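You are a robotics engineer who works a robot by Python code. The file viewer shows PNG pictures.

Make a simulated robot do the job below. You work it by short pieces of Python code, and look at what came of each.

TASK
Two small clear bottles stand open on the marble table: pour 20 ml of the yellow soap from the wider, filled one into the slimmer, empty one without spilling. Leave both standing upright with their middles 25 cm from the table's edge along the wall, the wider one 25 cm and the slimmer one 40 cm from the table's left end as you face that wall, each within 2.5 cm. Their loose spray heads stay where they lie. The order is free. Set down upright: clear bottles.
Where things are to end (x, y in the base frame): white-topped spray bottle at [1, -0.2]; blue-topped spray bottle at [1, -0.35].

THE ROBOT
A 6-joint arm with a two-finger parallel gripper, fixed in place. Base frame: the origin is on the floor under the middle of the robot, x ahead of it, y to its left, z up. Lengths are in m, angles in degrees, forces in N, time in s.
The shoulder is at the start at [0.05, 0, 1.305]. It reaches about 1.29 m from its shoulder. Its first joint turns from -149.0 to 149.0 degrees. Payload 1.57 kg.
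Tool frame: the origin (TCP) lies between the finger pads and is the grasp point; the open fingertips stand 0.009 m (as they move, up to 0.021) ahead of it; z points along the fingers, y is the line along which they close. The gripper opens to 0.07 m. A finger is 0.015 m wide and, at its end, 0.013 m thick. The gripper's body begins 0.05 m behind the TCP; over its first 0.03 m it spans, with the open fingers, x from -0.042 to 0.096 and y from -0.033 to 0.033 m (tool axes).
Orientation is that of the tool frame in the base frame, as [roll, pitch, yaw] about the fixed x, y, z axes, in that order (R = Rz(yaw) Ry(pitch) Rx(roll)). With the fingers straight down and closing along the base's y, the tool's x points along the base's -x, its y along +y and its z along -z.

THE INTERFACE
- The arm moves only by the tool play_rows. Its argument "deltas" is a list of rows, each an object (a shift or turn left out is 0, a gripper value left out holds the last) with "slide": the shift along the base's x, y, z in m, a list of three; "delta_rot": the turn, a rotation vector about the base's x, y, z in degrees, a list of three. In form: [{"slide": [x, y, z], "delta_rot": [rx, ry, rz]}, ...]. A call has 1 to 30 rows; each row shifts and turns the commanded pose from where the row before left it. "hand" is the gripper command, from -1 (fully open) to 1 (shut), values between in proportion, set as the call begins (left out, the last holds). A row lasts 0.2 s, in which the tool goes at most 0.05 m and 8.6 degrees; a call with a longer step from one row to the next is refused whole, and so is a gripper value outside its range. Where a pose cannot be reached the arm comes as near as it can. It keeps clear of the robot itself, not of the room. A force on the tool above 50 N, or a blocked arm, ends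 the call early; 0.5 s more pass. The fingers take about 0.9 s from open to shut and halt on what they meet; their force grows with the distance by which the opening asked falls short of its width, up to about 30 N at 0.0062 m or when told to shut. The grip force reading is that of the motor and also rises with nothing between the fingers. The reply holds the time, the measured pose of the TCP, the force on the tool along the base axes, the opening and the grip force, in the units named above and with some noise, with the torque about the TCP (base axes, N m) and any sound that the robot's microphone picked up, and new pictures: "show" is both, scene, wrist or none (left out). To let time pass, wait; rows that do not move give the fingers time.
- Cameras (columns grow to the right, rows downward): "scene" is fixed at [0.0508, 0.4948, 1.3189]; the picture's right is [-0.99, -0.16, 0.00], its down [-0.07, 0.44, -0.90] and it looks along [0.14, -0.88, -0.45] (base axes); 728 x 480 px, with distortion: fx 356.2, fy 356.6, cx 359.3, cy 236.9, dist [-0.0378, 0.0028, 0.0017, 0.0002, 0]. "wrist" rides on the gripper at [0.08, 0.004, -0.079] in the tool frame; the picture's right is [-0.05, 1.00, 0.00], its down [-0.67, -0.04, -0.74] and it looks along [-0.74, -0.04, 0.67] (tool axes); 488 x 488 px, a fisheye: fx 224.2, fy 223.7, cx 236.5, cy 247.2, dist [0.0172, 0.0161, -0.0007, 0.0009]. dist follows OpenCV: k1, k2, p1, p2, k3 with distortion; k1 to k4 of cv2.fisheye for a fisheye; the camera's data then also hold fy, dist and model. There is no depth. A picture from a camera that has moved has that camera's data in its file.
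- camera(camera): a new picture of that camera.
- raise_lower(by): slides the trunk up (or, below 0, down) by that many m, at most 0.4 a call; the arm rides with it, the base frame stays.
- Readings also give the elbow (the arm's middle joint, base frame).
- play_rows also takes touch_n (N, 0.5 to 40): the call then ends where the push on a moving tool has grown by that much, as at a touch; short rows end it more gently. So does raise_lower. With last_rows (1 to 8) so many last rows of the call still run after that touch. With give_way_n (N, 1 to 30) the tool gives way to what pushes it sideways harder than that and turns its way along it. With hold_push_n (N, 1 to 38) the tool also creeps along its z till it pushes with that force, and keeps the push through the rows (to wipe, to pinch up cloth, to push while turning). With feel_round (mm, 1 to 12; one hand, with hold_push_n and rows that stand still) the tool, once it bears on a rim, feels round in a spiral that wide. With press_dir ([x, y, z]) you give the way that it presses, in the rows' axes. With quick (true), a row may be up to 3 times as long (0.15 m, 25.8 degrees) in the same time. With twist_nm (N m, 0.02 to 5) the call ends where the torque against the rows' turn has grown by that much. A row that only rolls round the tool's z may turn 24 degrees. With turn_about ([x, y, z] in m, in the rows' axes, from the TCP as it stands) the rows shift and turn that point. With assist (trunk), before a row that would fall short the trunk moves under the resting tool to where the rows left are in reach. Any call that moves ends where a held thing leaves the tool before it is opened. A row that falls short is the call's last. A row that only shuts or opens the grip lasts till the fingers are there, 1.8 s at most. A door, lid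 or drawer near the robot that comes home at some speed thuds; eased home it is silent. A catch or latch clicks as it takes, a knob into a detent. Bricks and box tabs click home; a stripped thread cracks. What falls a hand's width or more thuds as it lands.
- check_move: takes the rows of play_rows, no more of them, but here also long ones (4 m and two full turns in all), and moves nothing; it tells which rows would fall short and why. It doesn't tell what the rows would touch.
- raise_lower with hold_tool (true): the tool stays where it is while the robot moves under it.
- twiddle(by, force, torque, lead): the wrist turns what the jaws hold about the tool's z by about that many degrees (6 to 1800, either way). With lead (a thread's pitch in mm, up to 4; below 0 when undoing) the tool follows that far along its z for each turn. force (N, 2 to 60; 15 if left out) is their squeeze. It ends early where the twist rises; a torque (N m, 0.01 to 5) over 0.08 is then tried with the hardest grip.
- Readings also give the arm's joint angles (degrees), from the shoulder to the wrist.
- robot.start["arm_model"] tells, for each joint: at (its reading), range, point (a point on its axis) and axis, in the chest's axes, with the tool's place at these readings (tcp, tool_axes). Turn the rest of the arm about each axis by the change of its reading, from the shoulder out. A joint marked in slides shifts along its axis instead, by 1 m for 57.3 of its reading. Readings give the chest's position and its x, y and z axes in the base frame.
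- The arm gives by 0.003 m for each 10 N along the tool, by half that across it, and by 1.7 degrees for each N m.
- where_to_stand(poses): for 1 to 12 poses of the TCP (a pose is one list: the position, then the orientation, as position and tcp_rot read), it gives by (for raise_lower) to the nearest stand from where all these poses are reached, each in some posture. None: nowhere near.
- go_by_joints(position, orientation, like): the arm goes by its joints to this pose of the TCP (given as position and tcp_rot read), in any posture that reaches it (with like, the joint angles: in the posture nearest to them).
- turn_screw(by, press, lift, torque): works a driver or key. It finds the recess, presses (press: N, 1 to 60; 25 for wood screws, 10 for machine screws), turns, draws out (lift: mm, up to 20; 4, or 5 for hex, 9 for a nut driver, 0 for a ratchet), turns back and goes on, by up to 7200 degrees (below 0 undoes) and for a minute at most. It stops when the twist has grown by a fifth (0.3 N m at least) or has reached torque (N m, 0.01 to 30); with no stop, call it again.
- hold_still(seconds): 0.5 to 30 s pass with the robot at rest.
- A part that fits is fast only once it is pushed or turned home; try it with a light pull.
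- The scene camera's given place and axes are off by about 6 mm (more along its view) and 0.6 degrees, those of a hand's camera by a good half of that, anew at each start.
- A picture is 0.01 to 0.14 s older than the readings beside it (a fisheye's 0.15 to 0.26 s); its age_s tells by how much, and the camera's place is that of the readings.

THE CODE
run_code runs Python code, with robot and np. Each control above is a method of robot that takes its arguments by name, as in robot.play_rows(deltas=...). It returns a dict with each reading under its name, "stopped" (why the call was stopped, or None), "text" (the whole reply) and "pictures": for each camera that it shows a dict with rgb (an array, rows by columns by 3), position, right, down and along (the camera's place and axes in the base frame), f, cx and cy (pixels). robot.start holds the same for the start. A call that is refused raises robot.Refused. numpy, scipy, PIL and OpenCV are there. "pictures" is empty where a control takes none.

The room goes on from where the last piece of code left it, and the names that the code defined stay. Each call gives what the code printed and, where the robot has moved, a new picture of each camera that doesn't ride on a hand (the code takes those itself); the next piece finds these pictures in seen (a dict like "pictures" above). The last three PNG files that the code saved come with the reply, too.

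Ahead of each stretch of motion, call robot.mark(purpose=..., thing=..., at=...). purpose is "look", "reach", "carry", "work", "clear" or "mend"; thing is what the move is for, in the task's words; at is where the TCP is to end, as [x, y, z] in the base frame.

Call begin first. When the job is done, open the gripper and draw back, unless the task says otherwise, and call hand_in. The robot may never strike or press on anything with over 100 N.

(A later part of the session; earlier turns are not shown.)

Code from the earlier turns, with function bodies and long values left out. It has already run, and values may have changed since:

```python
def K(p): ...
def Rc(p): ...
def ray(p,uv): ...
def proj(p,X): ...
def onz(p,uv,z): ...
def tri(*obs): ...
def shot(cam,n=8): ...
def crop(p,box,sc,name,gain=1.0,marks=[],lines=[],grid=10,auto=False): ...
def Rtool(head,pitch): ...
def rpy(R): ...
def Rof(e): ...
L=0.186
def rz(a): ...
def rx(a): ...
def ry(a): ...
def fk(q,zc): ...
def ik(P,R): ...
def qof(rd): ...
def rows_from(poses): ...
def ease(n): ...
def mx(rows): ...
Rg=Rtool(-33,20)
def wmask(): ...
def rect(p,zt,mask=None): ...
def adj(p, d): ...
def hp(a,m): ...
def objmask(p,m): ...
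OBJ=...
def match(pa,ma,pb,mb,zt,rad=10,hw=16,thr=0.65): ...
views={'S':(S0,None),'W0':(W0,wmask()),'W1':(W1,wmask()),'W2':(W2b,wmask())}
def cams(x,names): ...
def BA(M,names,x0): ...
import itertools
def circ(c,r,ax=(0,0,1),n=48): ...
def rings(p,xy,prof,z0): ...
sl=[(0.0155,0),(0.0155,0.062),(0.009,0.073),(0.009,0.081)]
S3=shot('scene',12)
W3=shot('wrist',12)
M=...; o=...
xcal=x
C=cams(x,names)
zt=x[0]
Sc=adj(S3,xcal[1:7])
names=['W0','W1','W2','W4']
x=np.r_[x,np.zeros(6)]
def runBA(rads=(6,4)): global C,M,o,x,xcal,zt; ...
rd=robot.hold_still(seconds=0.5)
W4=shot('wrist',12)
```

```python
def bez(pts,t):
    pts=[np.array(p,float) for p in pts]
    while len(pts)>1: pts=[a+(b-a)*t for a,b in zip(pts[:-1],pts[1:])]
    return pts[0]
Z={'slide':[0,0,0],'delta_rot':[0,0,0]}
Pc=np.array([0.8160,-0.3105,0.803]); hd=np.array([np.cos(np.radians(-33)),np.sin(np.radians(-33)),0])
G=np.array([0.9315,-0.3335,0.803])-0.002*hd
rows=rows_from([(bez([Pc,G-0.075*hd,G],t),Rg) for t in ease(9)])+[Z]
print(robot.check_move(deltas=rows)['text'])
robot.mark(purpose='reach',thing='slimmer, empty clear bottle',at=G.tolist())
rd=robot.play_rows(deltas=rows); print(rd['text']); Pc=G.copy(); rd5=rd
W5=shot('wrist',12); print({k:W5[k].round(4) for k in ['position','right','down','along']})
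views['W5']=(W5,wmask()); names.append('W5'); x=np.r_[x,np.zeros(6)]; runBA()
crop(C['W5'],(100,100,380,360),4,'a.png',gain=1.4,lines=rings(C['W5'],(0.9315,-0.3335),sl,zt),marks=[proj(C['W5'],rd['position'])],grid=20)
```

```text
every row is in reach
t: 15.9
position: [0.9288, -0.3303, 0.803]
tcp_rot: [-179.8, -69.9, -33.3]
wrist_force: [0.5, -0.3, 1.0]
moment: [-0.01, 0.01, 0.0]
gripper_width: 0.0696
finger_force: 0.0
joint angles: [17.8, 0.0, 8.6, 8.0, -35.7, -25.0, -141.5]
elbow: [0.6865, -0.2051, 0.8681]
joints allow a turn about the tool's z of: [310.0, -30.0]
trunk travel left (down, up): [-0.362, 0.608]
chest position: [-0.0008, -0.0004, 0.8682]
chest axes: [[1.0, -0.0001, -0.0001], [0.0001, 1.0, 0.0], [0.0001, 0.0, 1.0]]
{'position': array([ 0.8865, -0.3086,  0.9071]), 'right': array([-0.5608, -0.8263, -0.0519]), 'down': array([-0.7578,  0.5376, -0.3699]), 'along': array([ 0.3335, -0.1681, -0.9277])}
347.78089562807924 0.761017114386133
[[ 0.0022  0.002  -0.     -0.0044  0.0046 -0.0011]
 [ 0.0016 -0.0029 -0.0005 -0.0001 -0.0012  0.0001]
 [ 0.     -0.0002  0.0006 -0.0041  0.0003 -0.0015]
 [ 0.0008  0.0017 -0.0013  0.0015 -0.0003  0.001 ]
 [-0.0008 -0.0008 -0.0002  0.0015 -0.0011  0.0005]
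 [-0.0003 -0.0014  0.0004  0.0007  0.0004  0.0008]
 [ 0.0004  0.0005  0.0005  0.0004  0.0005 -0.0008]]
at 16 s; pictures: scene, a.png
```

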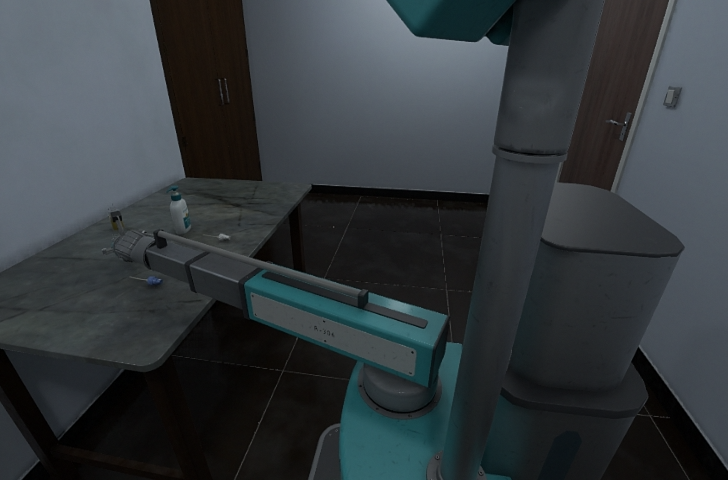

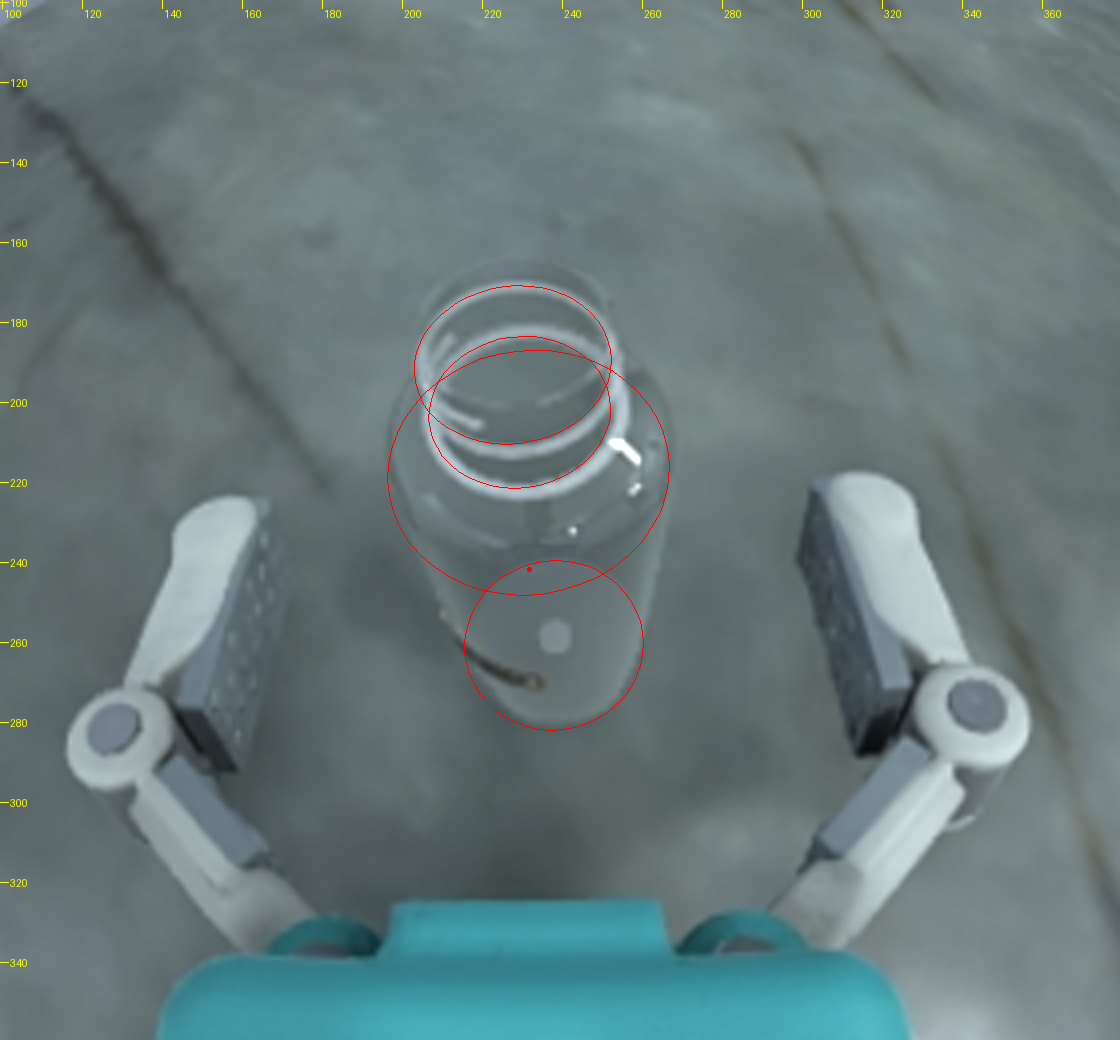

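```python
def hand(w): return 1-2*w/0.07
robot.mark(purpose='reach',thing='slimmer, empty clear bottle',at=G.tolist())
rd=robot.play_rows(deltas=[Z]*3,hand=hand(0.027)); print(rd['text'])
W6=shot('wrist',12)
crop(C['W5'],(190,150,275,235),11,'a.png',auto=True,grid=5)
crop(W6,(100,100,380,360),4,'b.png',gain=1.4,grid=20)
```

```text
t: 17.4
position: [0.9291, -0.3302, 0.803]
tcp_rot: [-179.8, -69.9, -33.3]
wrist_force: [0.6, -0.3, 0.1]
mean force: [-0.1, -0.05, 0.21]
moment: [-0.03, 0.04, -0.03]
gripper_width: 0.0296
finger_force: 11.1
joint angles: [17.8, 0.0, 8.7, 8.0, -35.8, -25.0, -141.5]
elbow: [0.6865, -0.2051, 0.8681]
joints allow a turn about the tool's z of: [310.0, -30.0]
trunk travel left (down, up): [-0.362, 0.608]
chest position: [-0.0008, -0.0004, 0.8682]
chest axes: [[1.0, -0.0001, -0.0001], [0.0001, 1.0, 0.0], [0.0001, 0.0, 1.0]]
at 17 s; pictures: scene, a.png, b.png
```

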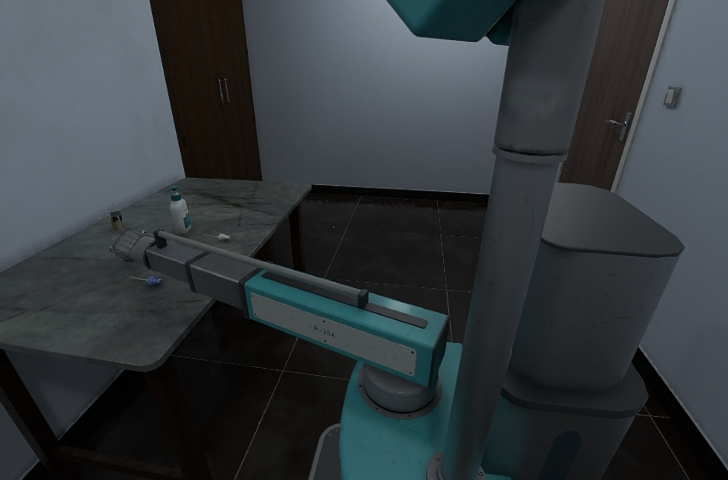

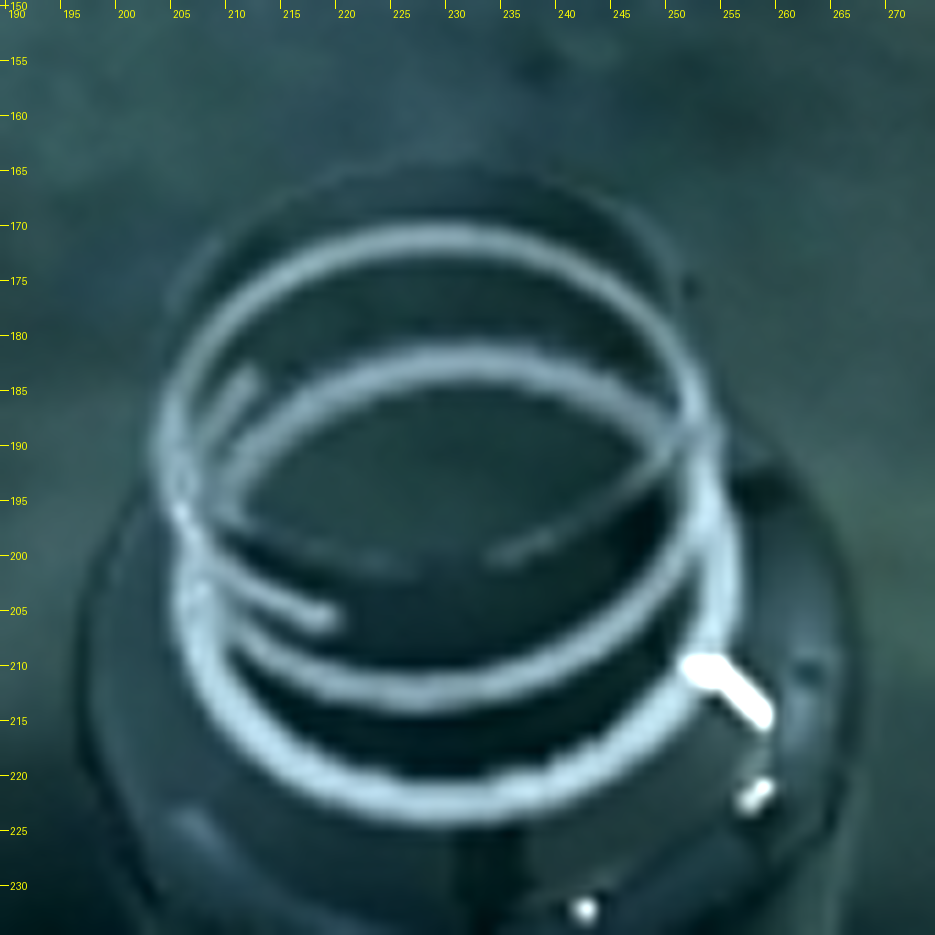

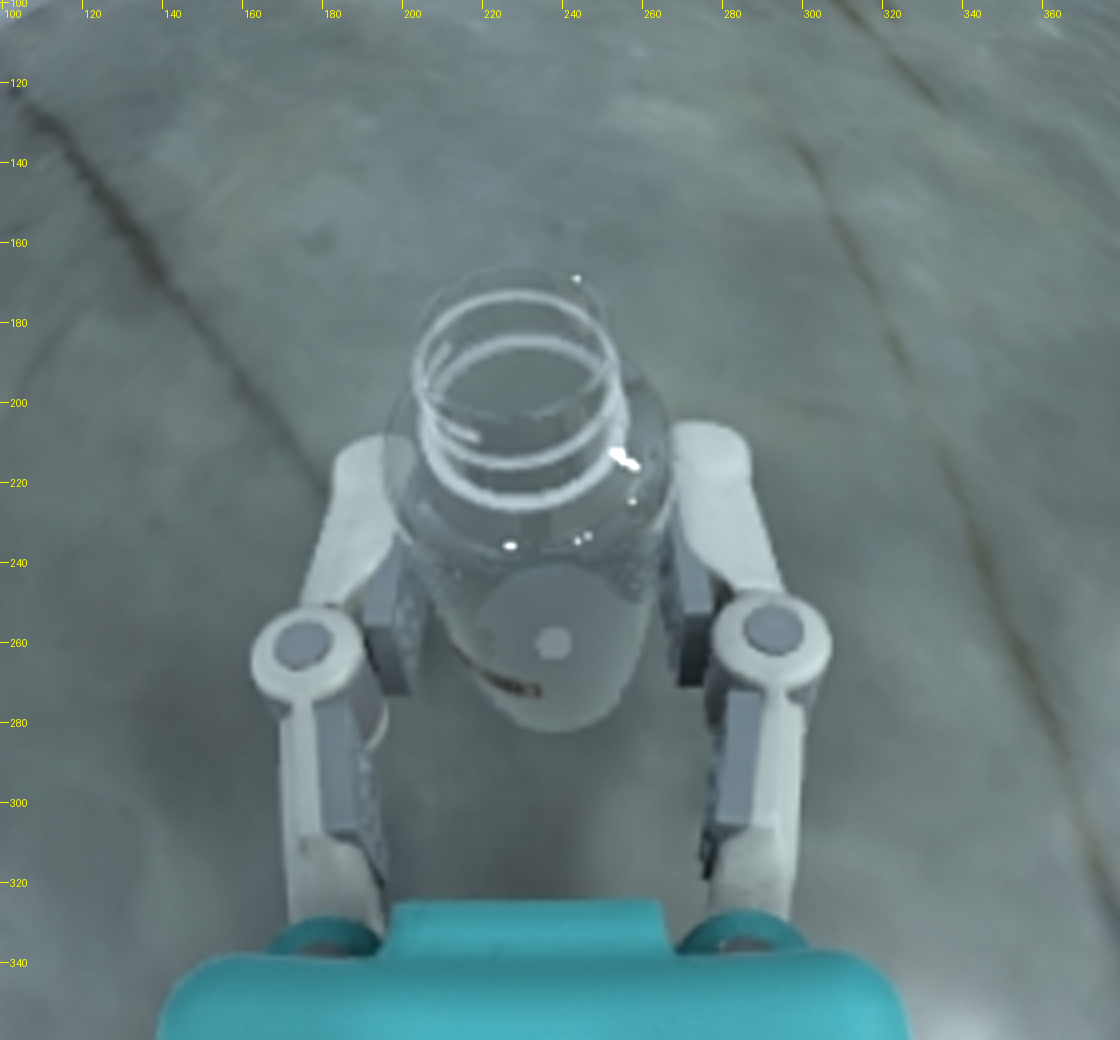

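```python
T=Pc+np.array([0.0693,-0.017,0])
robot.mark(purpose='carry',thing='slimmer, empty clear bottle',at=T.tolist())
rd=robot.raise_lower(by=0.025); print(rd['position'],rd['stopped'],rd['gripper_width'],rd['trunk travel left (down, up)'])
rows=rows_from([(Pc+(T-Pc)*t,Rg) for t in ease(6)])
rd=robot.play_rows(deltas=rows); print(rd['position'],rd['tcp_rot'],rd['stopped']); Pc=T.copy()
rd=robot.raise_lower(by=-0.0255,touch_n=2.5); print(rd['text'])
rd=robot.hold_still(seconds=0.5); print(rd['text'])
W7=shot('wrist',12)
crop(W7,(100,100,380,360),4,'b.png',gain=1.4,grid=20)
```

```text
[0.9296, -0.3316, 0.827] None 0.0296 [-0.387, 0.583]
[0.9976, -0.348, 0.8272] [-179.9, -69.8, -33.1] None
t: 21.9
position: [0.9987, -0.3488, 0.8011]
tcp_rot: [-179.9, -69.9, -33.3]
wrist_force: [0.2, -1.0, 0.7]
moment: [0.0, -0.04, -0.01]
gripper_width: 0.0296
finger_force: 11.0
joint angles: [17.5, 0.0, 10.7, 10.0, -36.2, -25.3, -141.0]
elbow: [0.756, -0.2239, 0.8691]
trunk travel left (down, up): [-0.361, 0.609]
chest position: [0.0004, 0.0002, 0.8672]
chest axes: [[1.0, 0.0, -0.0002], [0.0, 1.0, 0.0], [0.0002, 0.0, 1.0]]
t: 22.5
position: [0.9987, -0.3488, 0.8011]
tcp_rot: [-179.9, -69.9, -33.3]
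wrist_force: [-0.2, 0.4, 0.2]
mean force: [-0.01, 0.29, -0.25]
moment: [0.02, -0.03, 0.0]
gripper_width: 0.0296
finger_force: 11.2
joint angles: [17.5, 0.0, 10.7, 10.0, -36.2, -25.3, -141.0]
elbow: [0.756, -0.2239, 0.8691]
trunk travel left (down, up): [-0.361, 0.609]
chest position: [0.0004, 0.0002, 0.8672]
chest axes: [[1.0, 0.0, -0.0002], [0.0, 1.0, 0.0], [0.0002, 0.0, 1.0]]
at 22 s; pictures: scene, b.png
```

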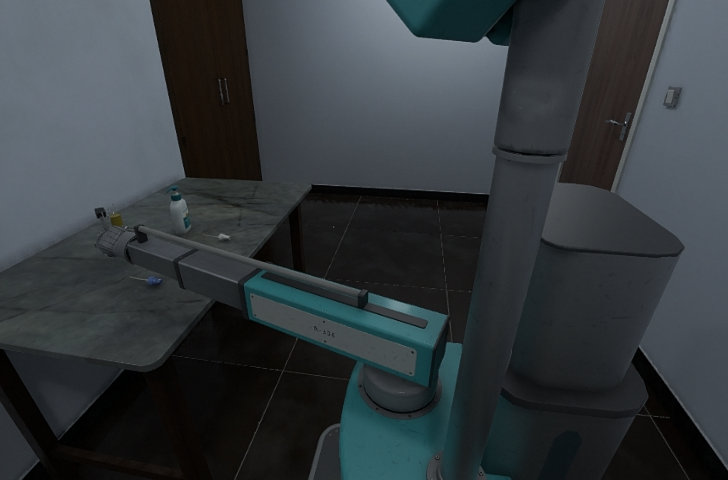

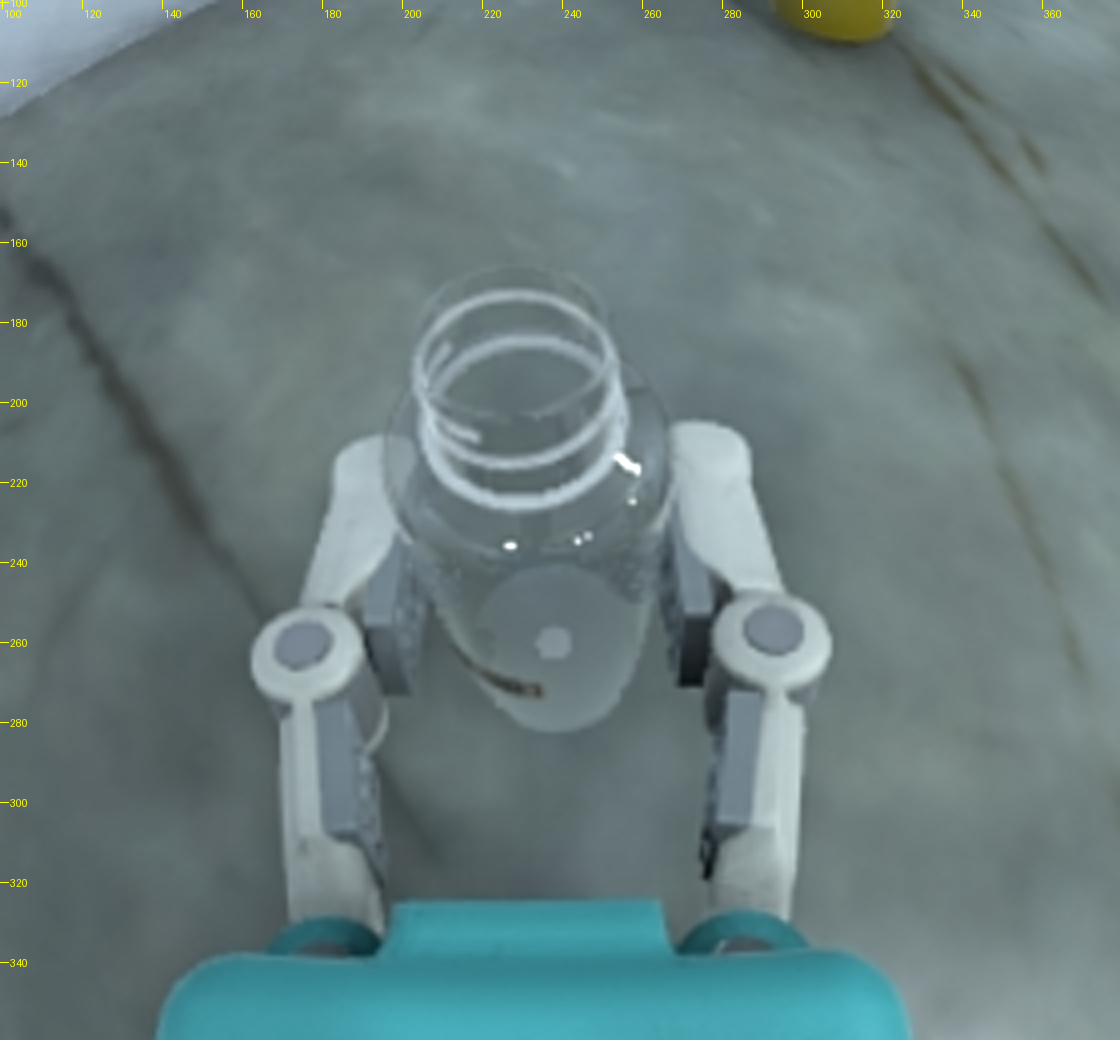

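```python
robot.mark(purpose='clear',thing='slimmer, empty clear bottle',at=(Pc-0.055*hd).tolist())
rd=robot.play_rows(deltas=[Z]*3,hand=-1); print(rd['text']); rd8=rd
W8=shot('wrist',12)
OBJ.append((1.0,-0.35,0.022,0.09))
views['W8']=(W8,wmask()); names.append('W8'); x=np.r_[x,np.zeros(6)]; runBA((5,))
sl=[(0.0153,0),(0.0153,0.064),(0.0094,0.0735),(0.0082,0.0858)]
wd=[(0.0175,0.002),(0.0175,0.053),(0.0185,0.065),(0.008,0.074),(0.008,0.086)]
crop(C['W8'],(180,150,290,290),7,'a.png',auto=True,lines=rings(C['W8'],(1.0,-0.35),sl,zt))
crop(C['W8'],(275,25,350,120),10,'b.png',auto=True,lines=rings(C['W8'],(1.115,-0.5285),wd,zt))
```

```text
t: 24.2
position: [0.9988, -0.3488, 0.801]
tcp_rot: [-180.0, -69.8, -33.2]
wrist_force: [0.3, -1.1, -0.3]
mean force: [0.02, -0.04, -0.22]
moment: [0.01, 0.0, -0.02]
gripper_width: 0.0691
finger_force: 0.1
joint angles: [17.5, 0.0, 10.7, 10.0, -36.1, -25.3, -141.1]
elbow: [0.756, -0.2239, 0.8691]
joints allow a turn about the tool's z of: [310.0, -30.0]
trunk travel left (down, up): [-0.361, 0.609]
chest position: [0.0004, 0.0002, 0.8672]
chest axes: [[1.0, 0.0, -0.0002], [0.0, 1.0, 0.0], [0.0002, 0.0, 1.0]]
459.97214024172195 0.7614403402388908
[[ 0.0018  0.0018  0.0009 -0.0044  0.0049 -0.001 ]
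 [ 0.0019 -0.0029 -0.0007  0.0001 -0.0012  0.0003]
 [ 0.     -0.0003  0.0008 -0.0043  0.0003 -0.0016]
 [ 0.0011  0.0021 -0.0012  0.001  -0.0005  0.0011]
 [-0.0007 -0.0004 -0.0003  0.0012 -0.001   0.0005]
 [-0.0002 -0.0011  0.0002  0.0004  0.0005  0.0009]
 [ 0.0006  0.0009  0.0002  0.0001  0.0007 -0.0008]
 [-0.0005 -0.0016  0.0002  0.0015 -0.0002 -0.0002]]
at 24 s; pictures: scene, a.png, b.png
```

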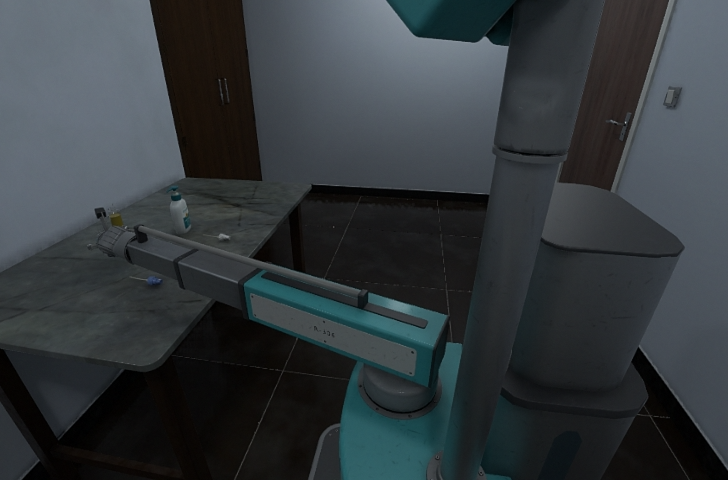

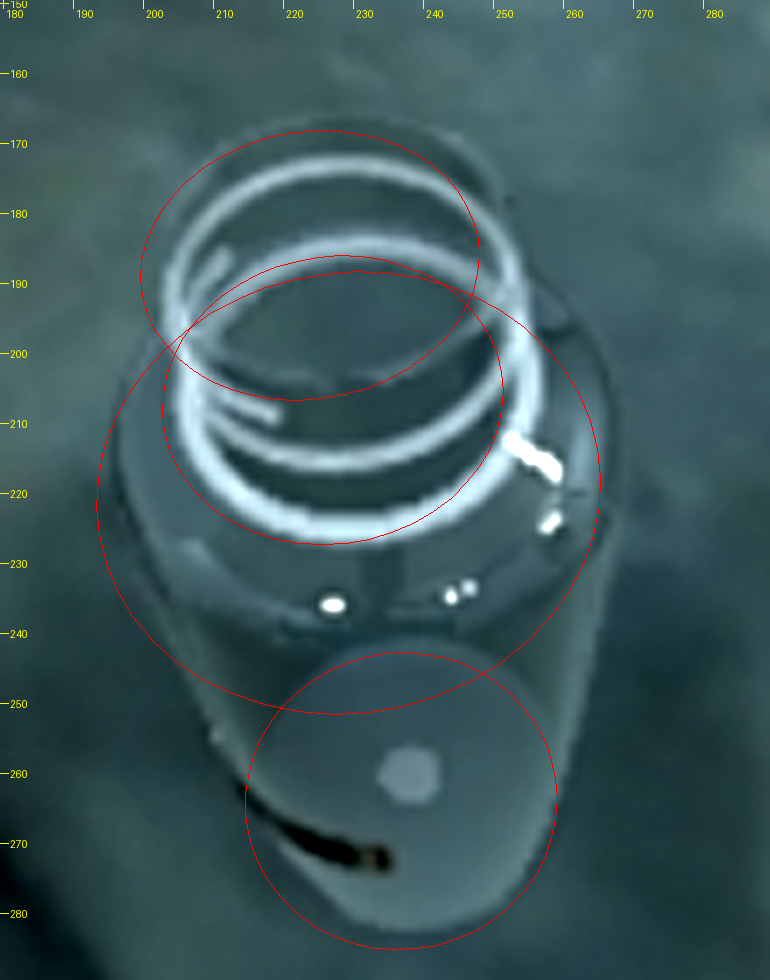

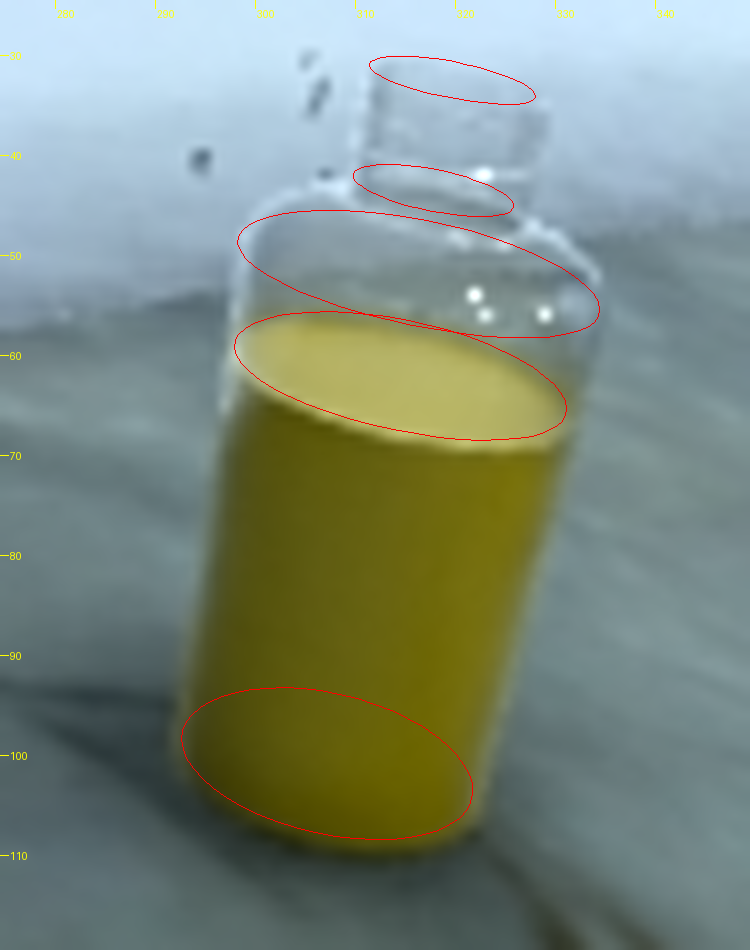

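```python
from scipy.interpolate import CubicSpline
lt=np.array([-hd[1],hd[0],0])
SL=np.array([1.0003,-0.3512]); YB=np.array([1.1135,-0.528])
Rg2=Rtool(-32,20); hd2=np.array([np.cos(np.radians(-32)),np.sin(np.radians(-32)),0])
G2=np.r_[YB,Pc[2]]-0.003*hd2
PG=G2-0.04*hd2
def spl(pts,n):
    pts=np.array(pts); s=np.r_[0,np.cumsum(np.linalg.norm(np.diff(pts,axis=0),axis=1))]
    return CubicSpline(s/s[-1],pts,bc_type='natural')(ease(n))
way=[Pc,Pc-0.028*hd-0.002*lt,Pc-0.052*hd-0.03*lt,Pc-0.045*hd-0.082*lt,Pc+0.015*hd-0.107*lt,Pc+0.08*hd-0.101*lt,PG]
n=18; Ps=spl(way,n); poses=[(P,Rtool(-33+t,20)) for P,t in zip(Ps,ease(n))]
def segd(p,a,b):
    t=np.clip((p-a)@(b-a)/((b-a)@(b-a)),0,1); return np.linalg.norm(p-a-t*(b-a))
def clear(P,R,c,r):
    f=lambda y,z:(P+R@[0,y,z])[:2]; W=f(0,-L)
    segs=[(f(s*0.041,0.003),f(s*0.046,-0.025),0.011) for s in(1,-1)]+[(f(s*0.046,-0.025),f(s*0.02,-0.055),0.011) for s in (1,-1)]+[(f(0,-0.085),f(0,-0.12),0.04),(f(0,-0.15),W,0.052),(W,np.array([0.05,0]),0.045)]
    return min(segd(np.array(c),a,b)-w for a,b,w in segs)-r
for P,R in poses+[(G2,Rg2)]: print(P.round(3),ik(P,R)[0].round(1),round(clear(P,R,SL,0.0155),3),round(clear(P,R,(0.858,-0.552),0.042),3))
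rows=rows_from(poses)+[Z]; print(mx(rows),robot.check_move(deltas=rows)['text'])
```

```text
[ 0.999 -0.349  0.803] [  17.6    0.8  -36.2  -25.1 -141.1] 0.014 0.148
[ 0.991 -0.343  0.803] [  17.4    0.8  -36.5  -25.2 -140.8] 0.014 0.15
[ 0.98  -0.337  0.803] [  17.2    0.8  -36.7  -25.2 -140.5] 0.02 0.151
[ 0.966 -0.335  0.803] [  17.4    0.8  -36.3  -25.1 -140.9] 0.023 0.147
[ 0.949 -0.34   0.803] [  18.1    0.8  -35.   -24.7 -142.4] 0.025 0.137
[ 0.933 -0.352  0.803] [  19.3    0.8  -32.7  -24.  -144.9] 0.027 0.12
[ 0.921 -0.37   0.803] [  20.8    0.8  -29.5  -23.1 -148.4] 0.03 0.1
[ 0.917 -0.391  0.803] [  22.4    0.8  -26.   -22.4 -152.2] 0.033 0.078
[ 0.922 -0.412  0.803] [  23.7    0.8  -23.   -21.8 -155.4] 0.034 0.06
[ 0.935 -0.431  0.803] [  24.6    0.8  -20.8  -21.5 -157.8] 0.035 0.047
[ 0.953 -0.447  0.803] [  25.1    0.8  -19.4  -21.3 -159.3] 0.035 0.041
[ 0.972 -0.46   0.803] [  25.3    0.9  -18.7  -21.2 -160.1] 0.035 0.043
[ 0.992 -0.469  0.803] [  25.3    0.9  -18.4  -21.1 -160.4] 0.04 0.052
[ 1.01  -0.477  0.803] [  25.3    0.9  -18.3  -21.1 -160.5] 0.046 0.06
[ 1.027 -0.484  0.803] [  25.3    0.9  -18.3  -21.1 -160.5] 0.042 0.057
[ 1.043 -0.491  0.803] [  25.2    0.9  -18.2  -21.1 -160.5] 0.033 0.057
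[ 1.056 -0.497  0.803] [  25.2    0.9  -18.2  -21.1 -160.6] 0.027 0.058
[ 1.068 -0.501  0.803] [  25.2    1.   -18.2  -21.1 -160.6] 0.024 0.06
[ 1.077 -0.505  0.803] [  25.1    1.   -18.1  -21.1 -160.6] 0.022 0.062
[ 1.111 -0.526  0.803] [  25.4    1.   -17.5  -21.  -161.4] 0.023 0.064
(np.float64(0.0241466148360436), np.float64(0.07118982219451751)) every row is in reach
at 24 s; pictures: scene
```

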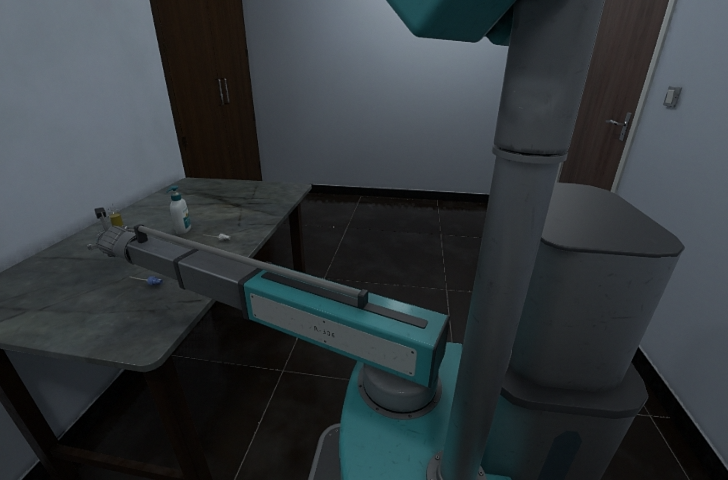

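```python
robot.mark(purpose='reach',thing='wider clear bottle with yellow soap',at=G2.tolist())
rd=robot.play_rows(deltas=rows); print(rd['text']); Pc=PG.copy(); rd9=rd
W9=shot('wrist',12); S9=shot('scene',16)
views['W9']=(W9,wmask()); names.append('W9'); x=np.r_[x,np.zeros(6)]; runBA((5,))
print({k:len(v) for k,v in M.items() if 'W9' in k})
crop(C['W9'],(0,0,488,488),2,'a.png',gain=1.2,grid=50)
crop(C['W9'],(180,90,290,230),7,'b.png',auto=True,lines=rings(C['W9'],YB,wd,zt))
Sc=adj(S9,xcal[1:7])
crop(Sc,(75,195,165,265),12,'c.png',auto=True,grid=5,lines=rings(Sc,SL,sl,zt))
```

```text
t: 28.3
position: [1.0767, -0.5036, 0.8014]
tcp_rot: [-179.9, -69.6, -32.3]
wrist_force: [0.8, -0.4, -0.5]
moment: [0.0, 0.02, -0.01]
gripper_width: 0.0691
finger_force: 0.0
joint angles: [25.1, 0.0, 14.4, 13.7, -18.2, -21.5, -160.5]
elbow: [0.8356, -0.3711, 0.8663]
joints allow a turn about the tool's z of: [330.0, -10.0]
trunk travel left (down, up): [-0.361, 0.609]
chest position: [0.0004, 0.0002, 0.8672]
chest axes: [[1.0, 0.0, -0.0002], [0.0, 1.0, 0.0], [0.0002, 0.0, 1.0]]
553.7425609900424 0.7613912536432268
[[ 0.0021  0.0019  0.0009 -0.0044  0.0047 -0.0011]
 [ 0.0019 -0.0029 -0.0008  0.0006 -0.0012 -0.0003]
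 [ 0.     -0.0003  0.001  -0.0047  0.0007 -0.0012]
 [ 0.0009  0.0021 -0.0012  0.0003 -0.0005  0.0014]
 [-0.0009 -0.0003 -0.0003  0.0006 -0.001   0.0009]
 [-0.0003 -0.001   0.0003 -0.0001  0.0006  0.0012]
 [ 0.0004  0.001   0.0003 -0.0006  0.0008 -0.0005]
 [-0.0007 -0.0014  0.0003  0.0007  0.     -0.0001]
 [ 0.0008 -0.0004 -0.0005  0.0038 -0.0007 -0.0017]]
{('S', 'W9'): 44, ('W0', 'W9'): 82, ('W1', 'W9'): 107, ('W2', 'W9'): 68, ('W4', 'W9'): 61, ('W5', 'W9'): 82, ('W8', 'W9'): 76}
at 28 s; pictures: scene, a.png, b.png, c.png
```

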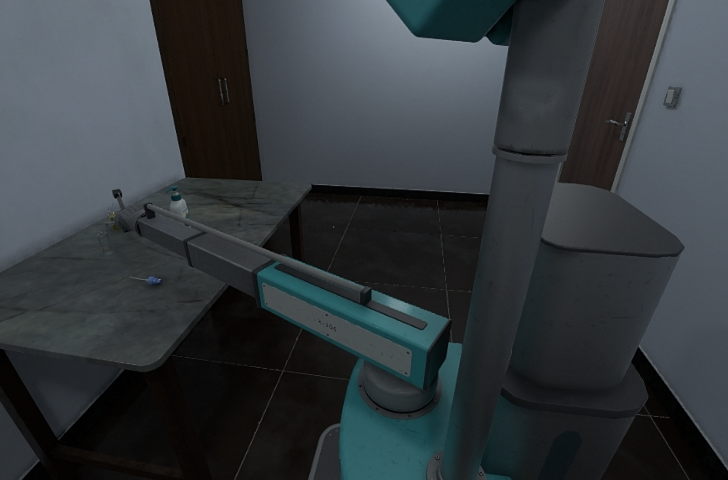

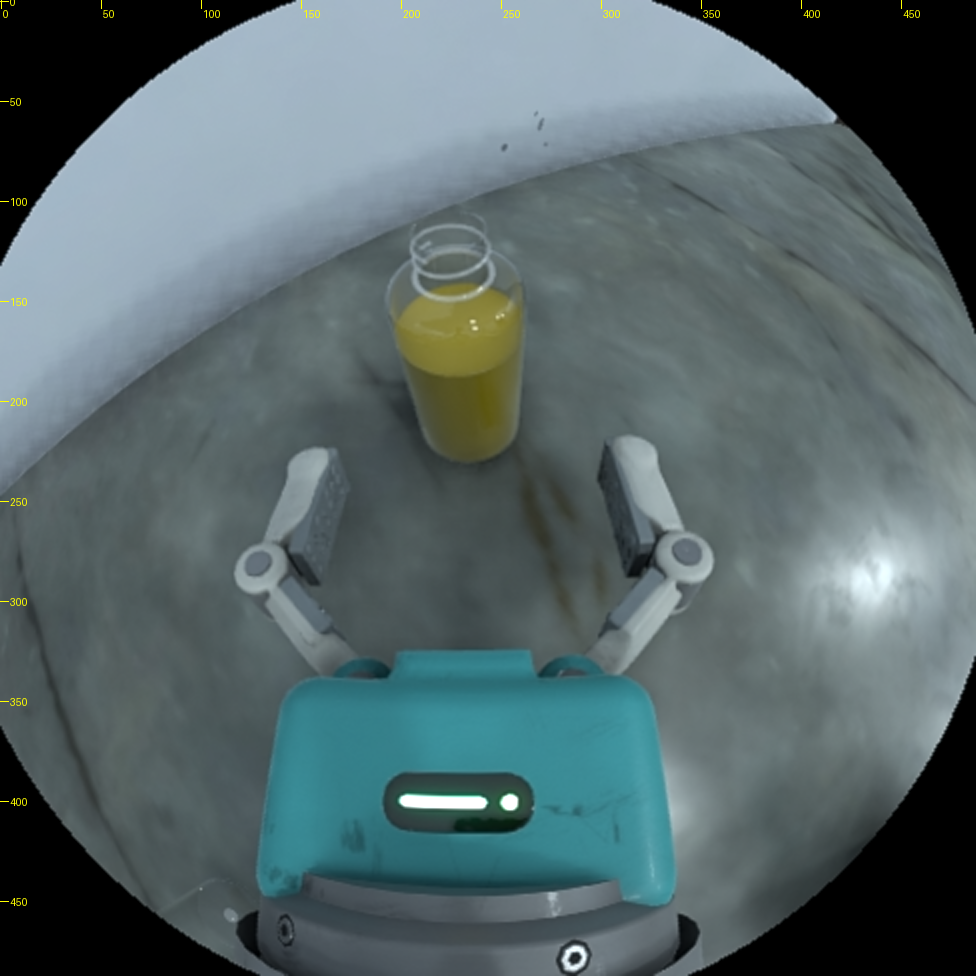

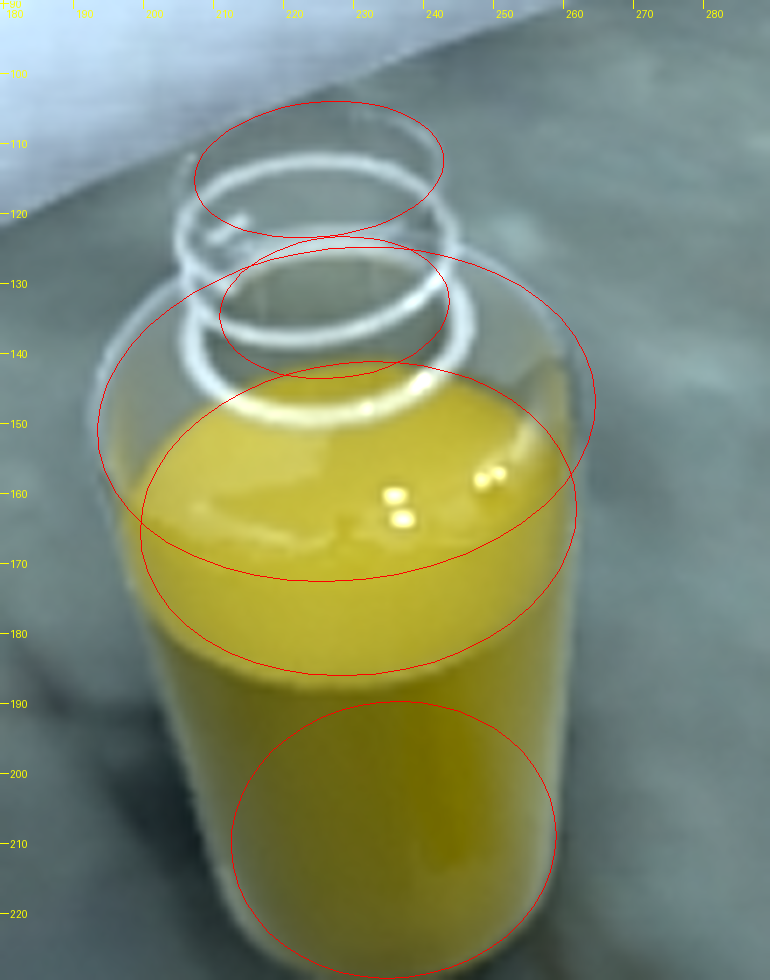

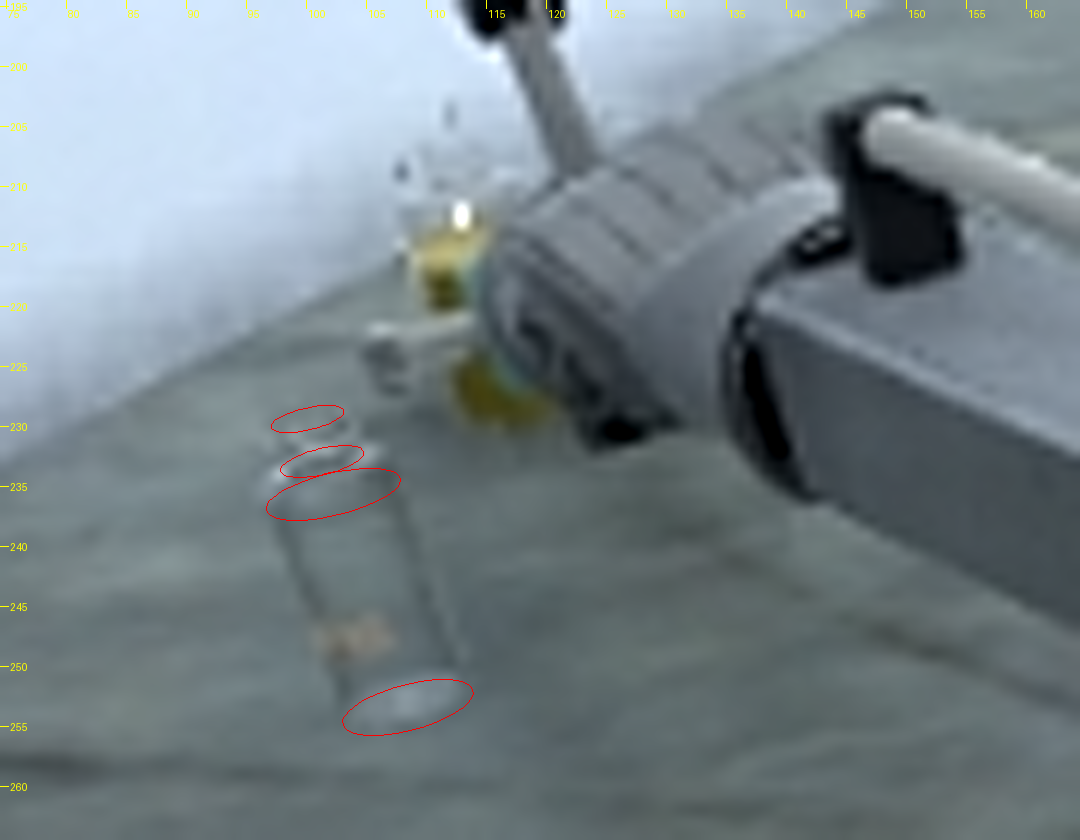

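```python
G2=PG+0.0395*hd2+0.0007*lt
robot.mark(purpose='reach',thing='wider clear bottle with yellow soap',at=G2.tolist())
rows=rows_from([(Pc+(G2-Pc)*t,Rg2) for t in ease(4)])+[Z]*2
rd=robot.play_rows(deltas=rows); print(rd['text']); Pc=G2.copy(); rd10=rd
W10=shot('wrist',16)
views['W10']=(W10,wmask()); names.append('W10'); x=np.r_[x,np.zeros(6)]; runBA((5,))
crop(C['W10'],(100,100,380,360),4,'a.png',gain=1.4,grid=20)
crop(C['W10'],(180,145,285,290),7,'b.png',auto=True)
```

```text
t: 29.6
position: [1.1099, -0.526, 0.8021]
tcp_rot: [-179.8, -69.6, -32.4]
wrist_force: [-0.9, -0.9, 1.0]
mean force: [0.24, -0.08, -0.02]
moment: [-0.08, 0.02, 0.03]
gripper_width: 0.0691
finger_force: 0.0
joint angles: [25.4, 0.0, 15.5, 14.8, -17.5, -21.4, -161.2]
elbow: [0.8718, -0.3891, 0.8667]
joints allow a turn about the tool's z of: [330.0, -10.0]
trunk travel left (down, up): [-0.361, 0.609]
chest position: [0.0005, 0.0002, 0.8672]
chest axes: [[1.0, 0.0, -0.0002], [0.0, 1.0, 0.0], [0.0002, 0.0, 1.0]]
665.7677249461877 0.7613191705981861
[[ 0.0021  0.0021  0.0006 -0.0043  0.0047 -0.0011]
 [ 0.0018 -0.0029 -0.0009  0.0008 -0.0011 -0.0003]
 [ 0.     -0.0003  0.001  -0.0048  0.0005 -0.0011]
 [ 0.0009  0.0021 -0.0011  0.0002 -0.0005  0.0014]
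 [-0.0008 -0.0002 -0.0002  0.0004 -0.0011  0.0009]
 [-0.0003 -0.0009  0.0004 -0.0003  0.0004  0.0012]
 [ 0.0004  0.0011  0.0004 -0.0008  0.0008 -0.0004]
 [-0.0007 -0.0014  0.0004  0.0004  0.0001 -0.0001]
 [ 0.0009 -0.0002 -0.0004  0.0038 -0.0008 -0.0019]
 [-0.0002 -0.0005 -0.0005  0.0012  0.0005 -0.0001]]
at 30 s; pictures: scene, a.png, b.png
```

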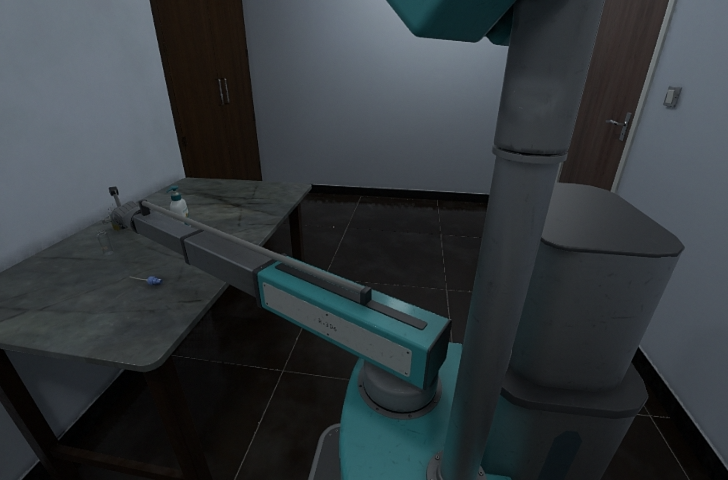

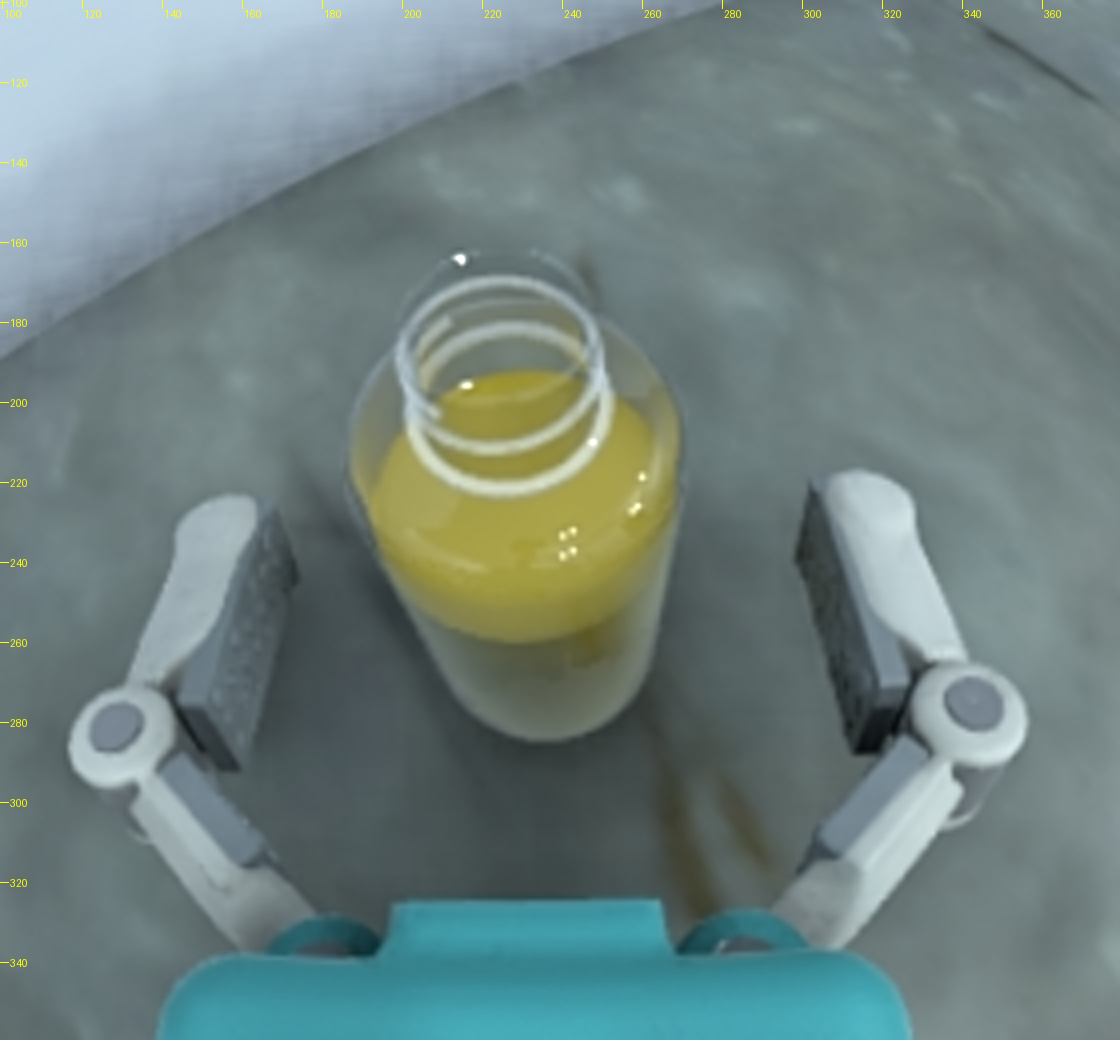

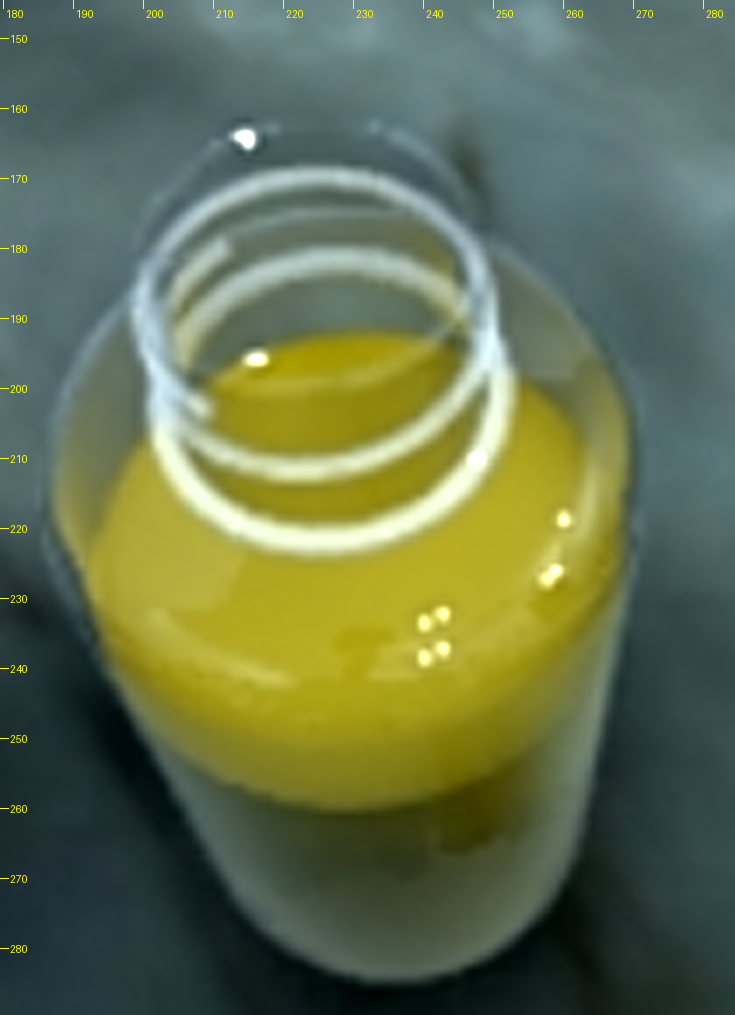

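```python
rd=robot.play_rows(deltas=[{'slide':(0.001*lt).tolist()}]+[Z]*2,hand=hand(0.0322)); print(rd['text']); Pc=Pc+0.001*lt
W11=shot('wrist',12); rd11=rd
if 0.032<rd['gripper_width']<0.039 and rd['finger_force']>8:
    robot.mark(purpose='carry',thing='wider clear bottle with yellow soap',at=[float(Pc[0]),float(Pc[1]),0.912])
    rd=robot.raise_lower(by=0.11); print(rd['text'])
    rd=robot.hold_still(seconds=0.5); print(rd['text']); rd12=rd
    W12=shot('wrist',16); S12=shot('scene',16)
    crop(W12,(0,0,488,488),2,'a.png',gain=1.2,grid=50)
    crop(W12,(180,145,285,290),7,'b.png',auto=True)
crop(W11,(180,145,285,290),7,'c.png',auto=True)
```

```text
t: 31.0
position: [1.1097, -0.5235, 0.8022]
tcp_rot: [179.7, -69.7, -31.9]
wrist_force: [-0.9, 0.7, 0.5]
mean force: [-0.14, 0.3, -0.18]
moment: [0.01, 0.02, 0.0]
gripper_width: 0.0359
finger_force: 14.3
joint angles: [25.3, 0.0, 15.5, 14.8, -17.8, -21.4, -161.0]
elbow: [0.8712, -0.3895, 0.8672]
joints allow a turn about the tool's z of: [330.0, -10.0]
trunk travel left (down, up): [-0.361, 0.609]
chest position: [0.0005, 0.0002, 0.8675]
chest axes: [[1.0, 0.0, -0.0002], [0.0, 1.0, 0.0001], [0.0002, -0.0001, 1.0]]
t: 32.8
position: [1.1109, -0.5232, 0.9119]
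tcp_rot: [179.8, -70.1, -31.9]
wrist_force: [-0.1, -0.1, -0.8]
moment: [-0.02, 0.01, -0.01]
gripper_width: 0.0359
finger_force: 14.4
joint angles: [25.3, 0.0, 15.5, 14.9, -18.1, -21.1, -160.7]
elbow: [0.87, -0.3863, 0.9759]
trunk travel left (down, up): [-0.471, 0.499]
chest position: [-0.0002, 0.0012, 0.9762]
chest axes: [[1.0, 0.0, -0.0002], [0.0, 1.0, 0.0], [0.0002, 0.0, 1.0]]
t: 33.4
position: [1.1109, -0.5232, 0.9118]
tcp_rot: [179.8, -70.1, -31.9]
wrist_force: [1.3, 0.3, 0.1]
mean force: [0.08, 0.0, -0.76]
moment: [-0.03, -0.02, -0.03]
gripper_width: 0.0359
finger_force: 14.3
joint angles: [25.3, 0.0, 15.5, 14.9, -18.1, -21.1, -160.7]
elbow: [0.87, -0.3863, 0.9759]
trunk travel left (down, up): [-0.471, 0.499]
chest position: [-0.0002, 0.0012, 0.9762]
chest axes: [[1.0, 0.0, -0.0003], [0.0, 1.0, 0.0001], [0.0003, -0.0001, 1.0]]
at 33 s; pictures: scene, a.png, b.png, c.png
```

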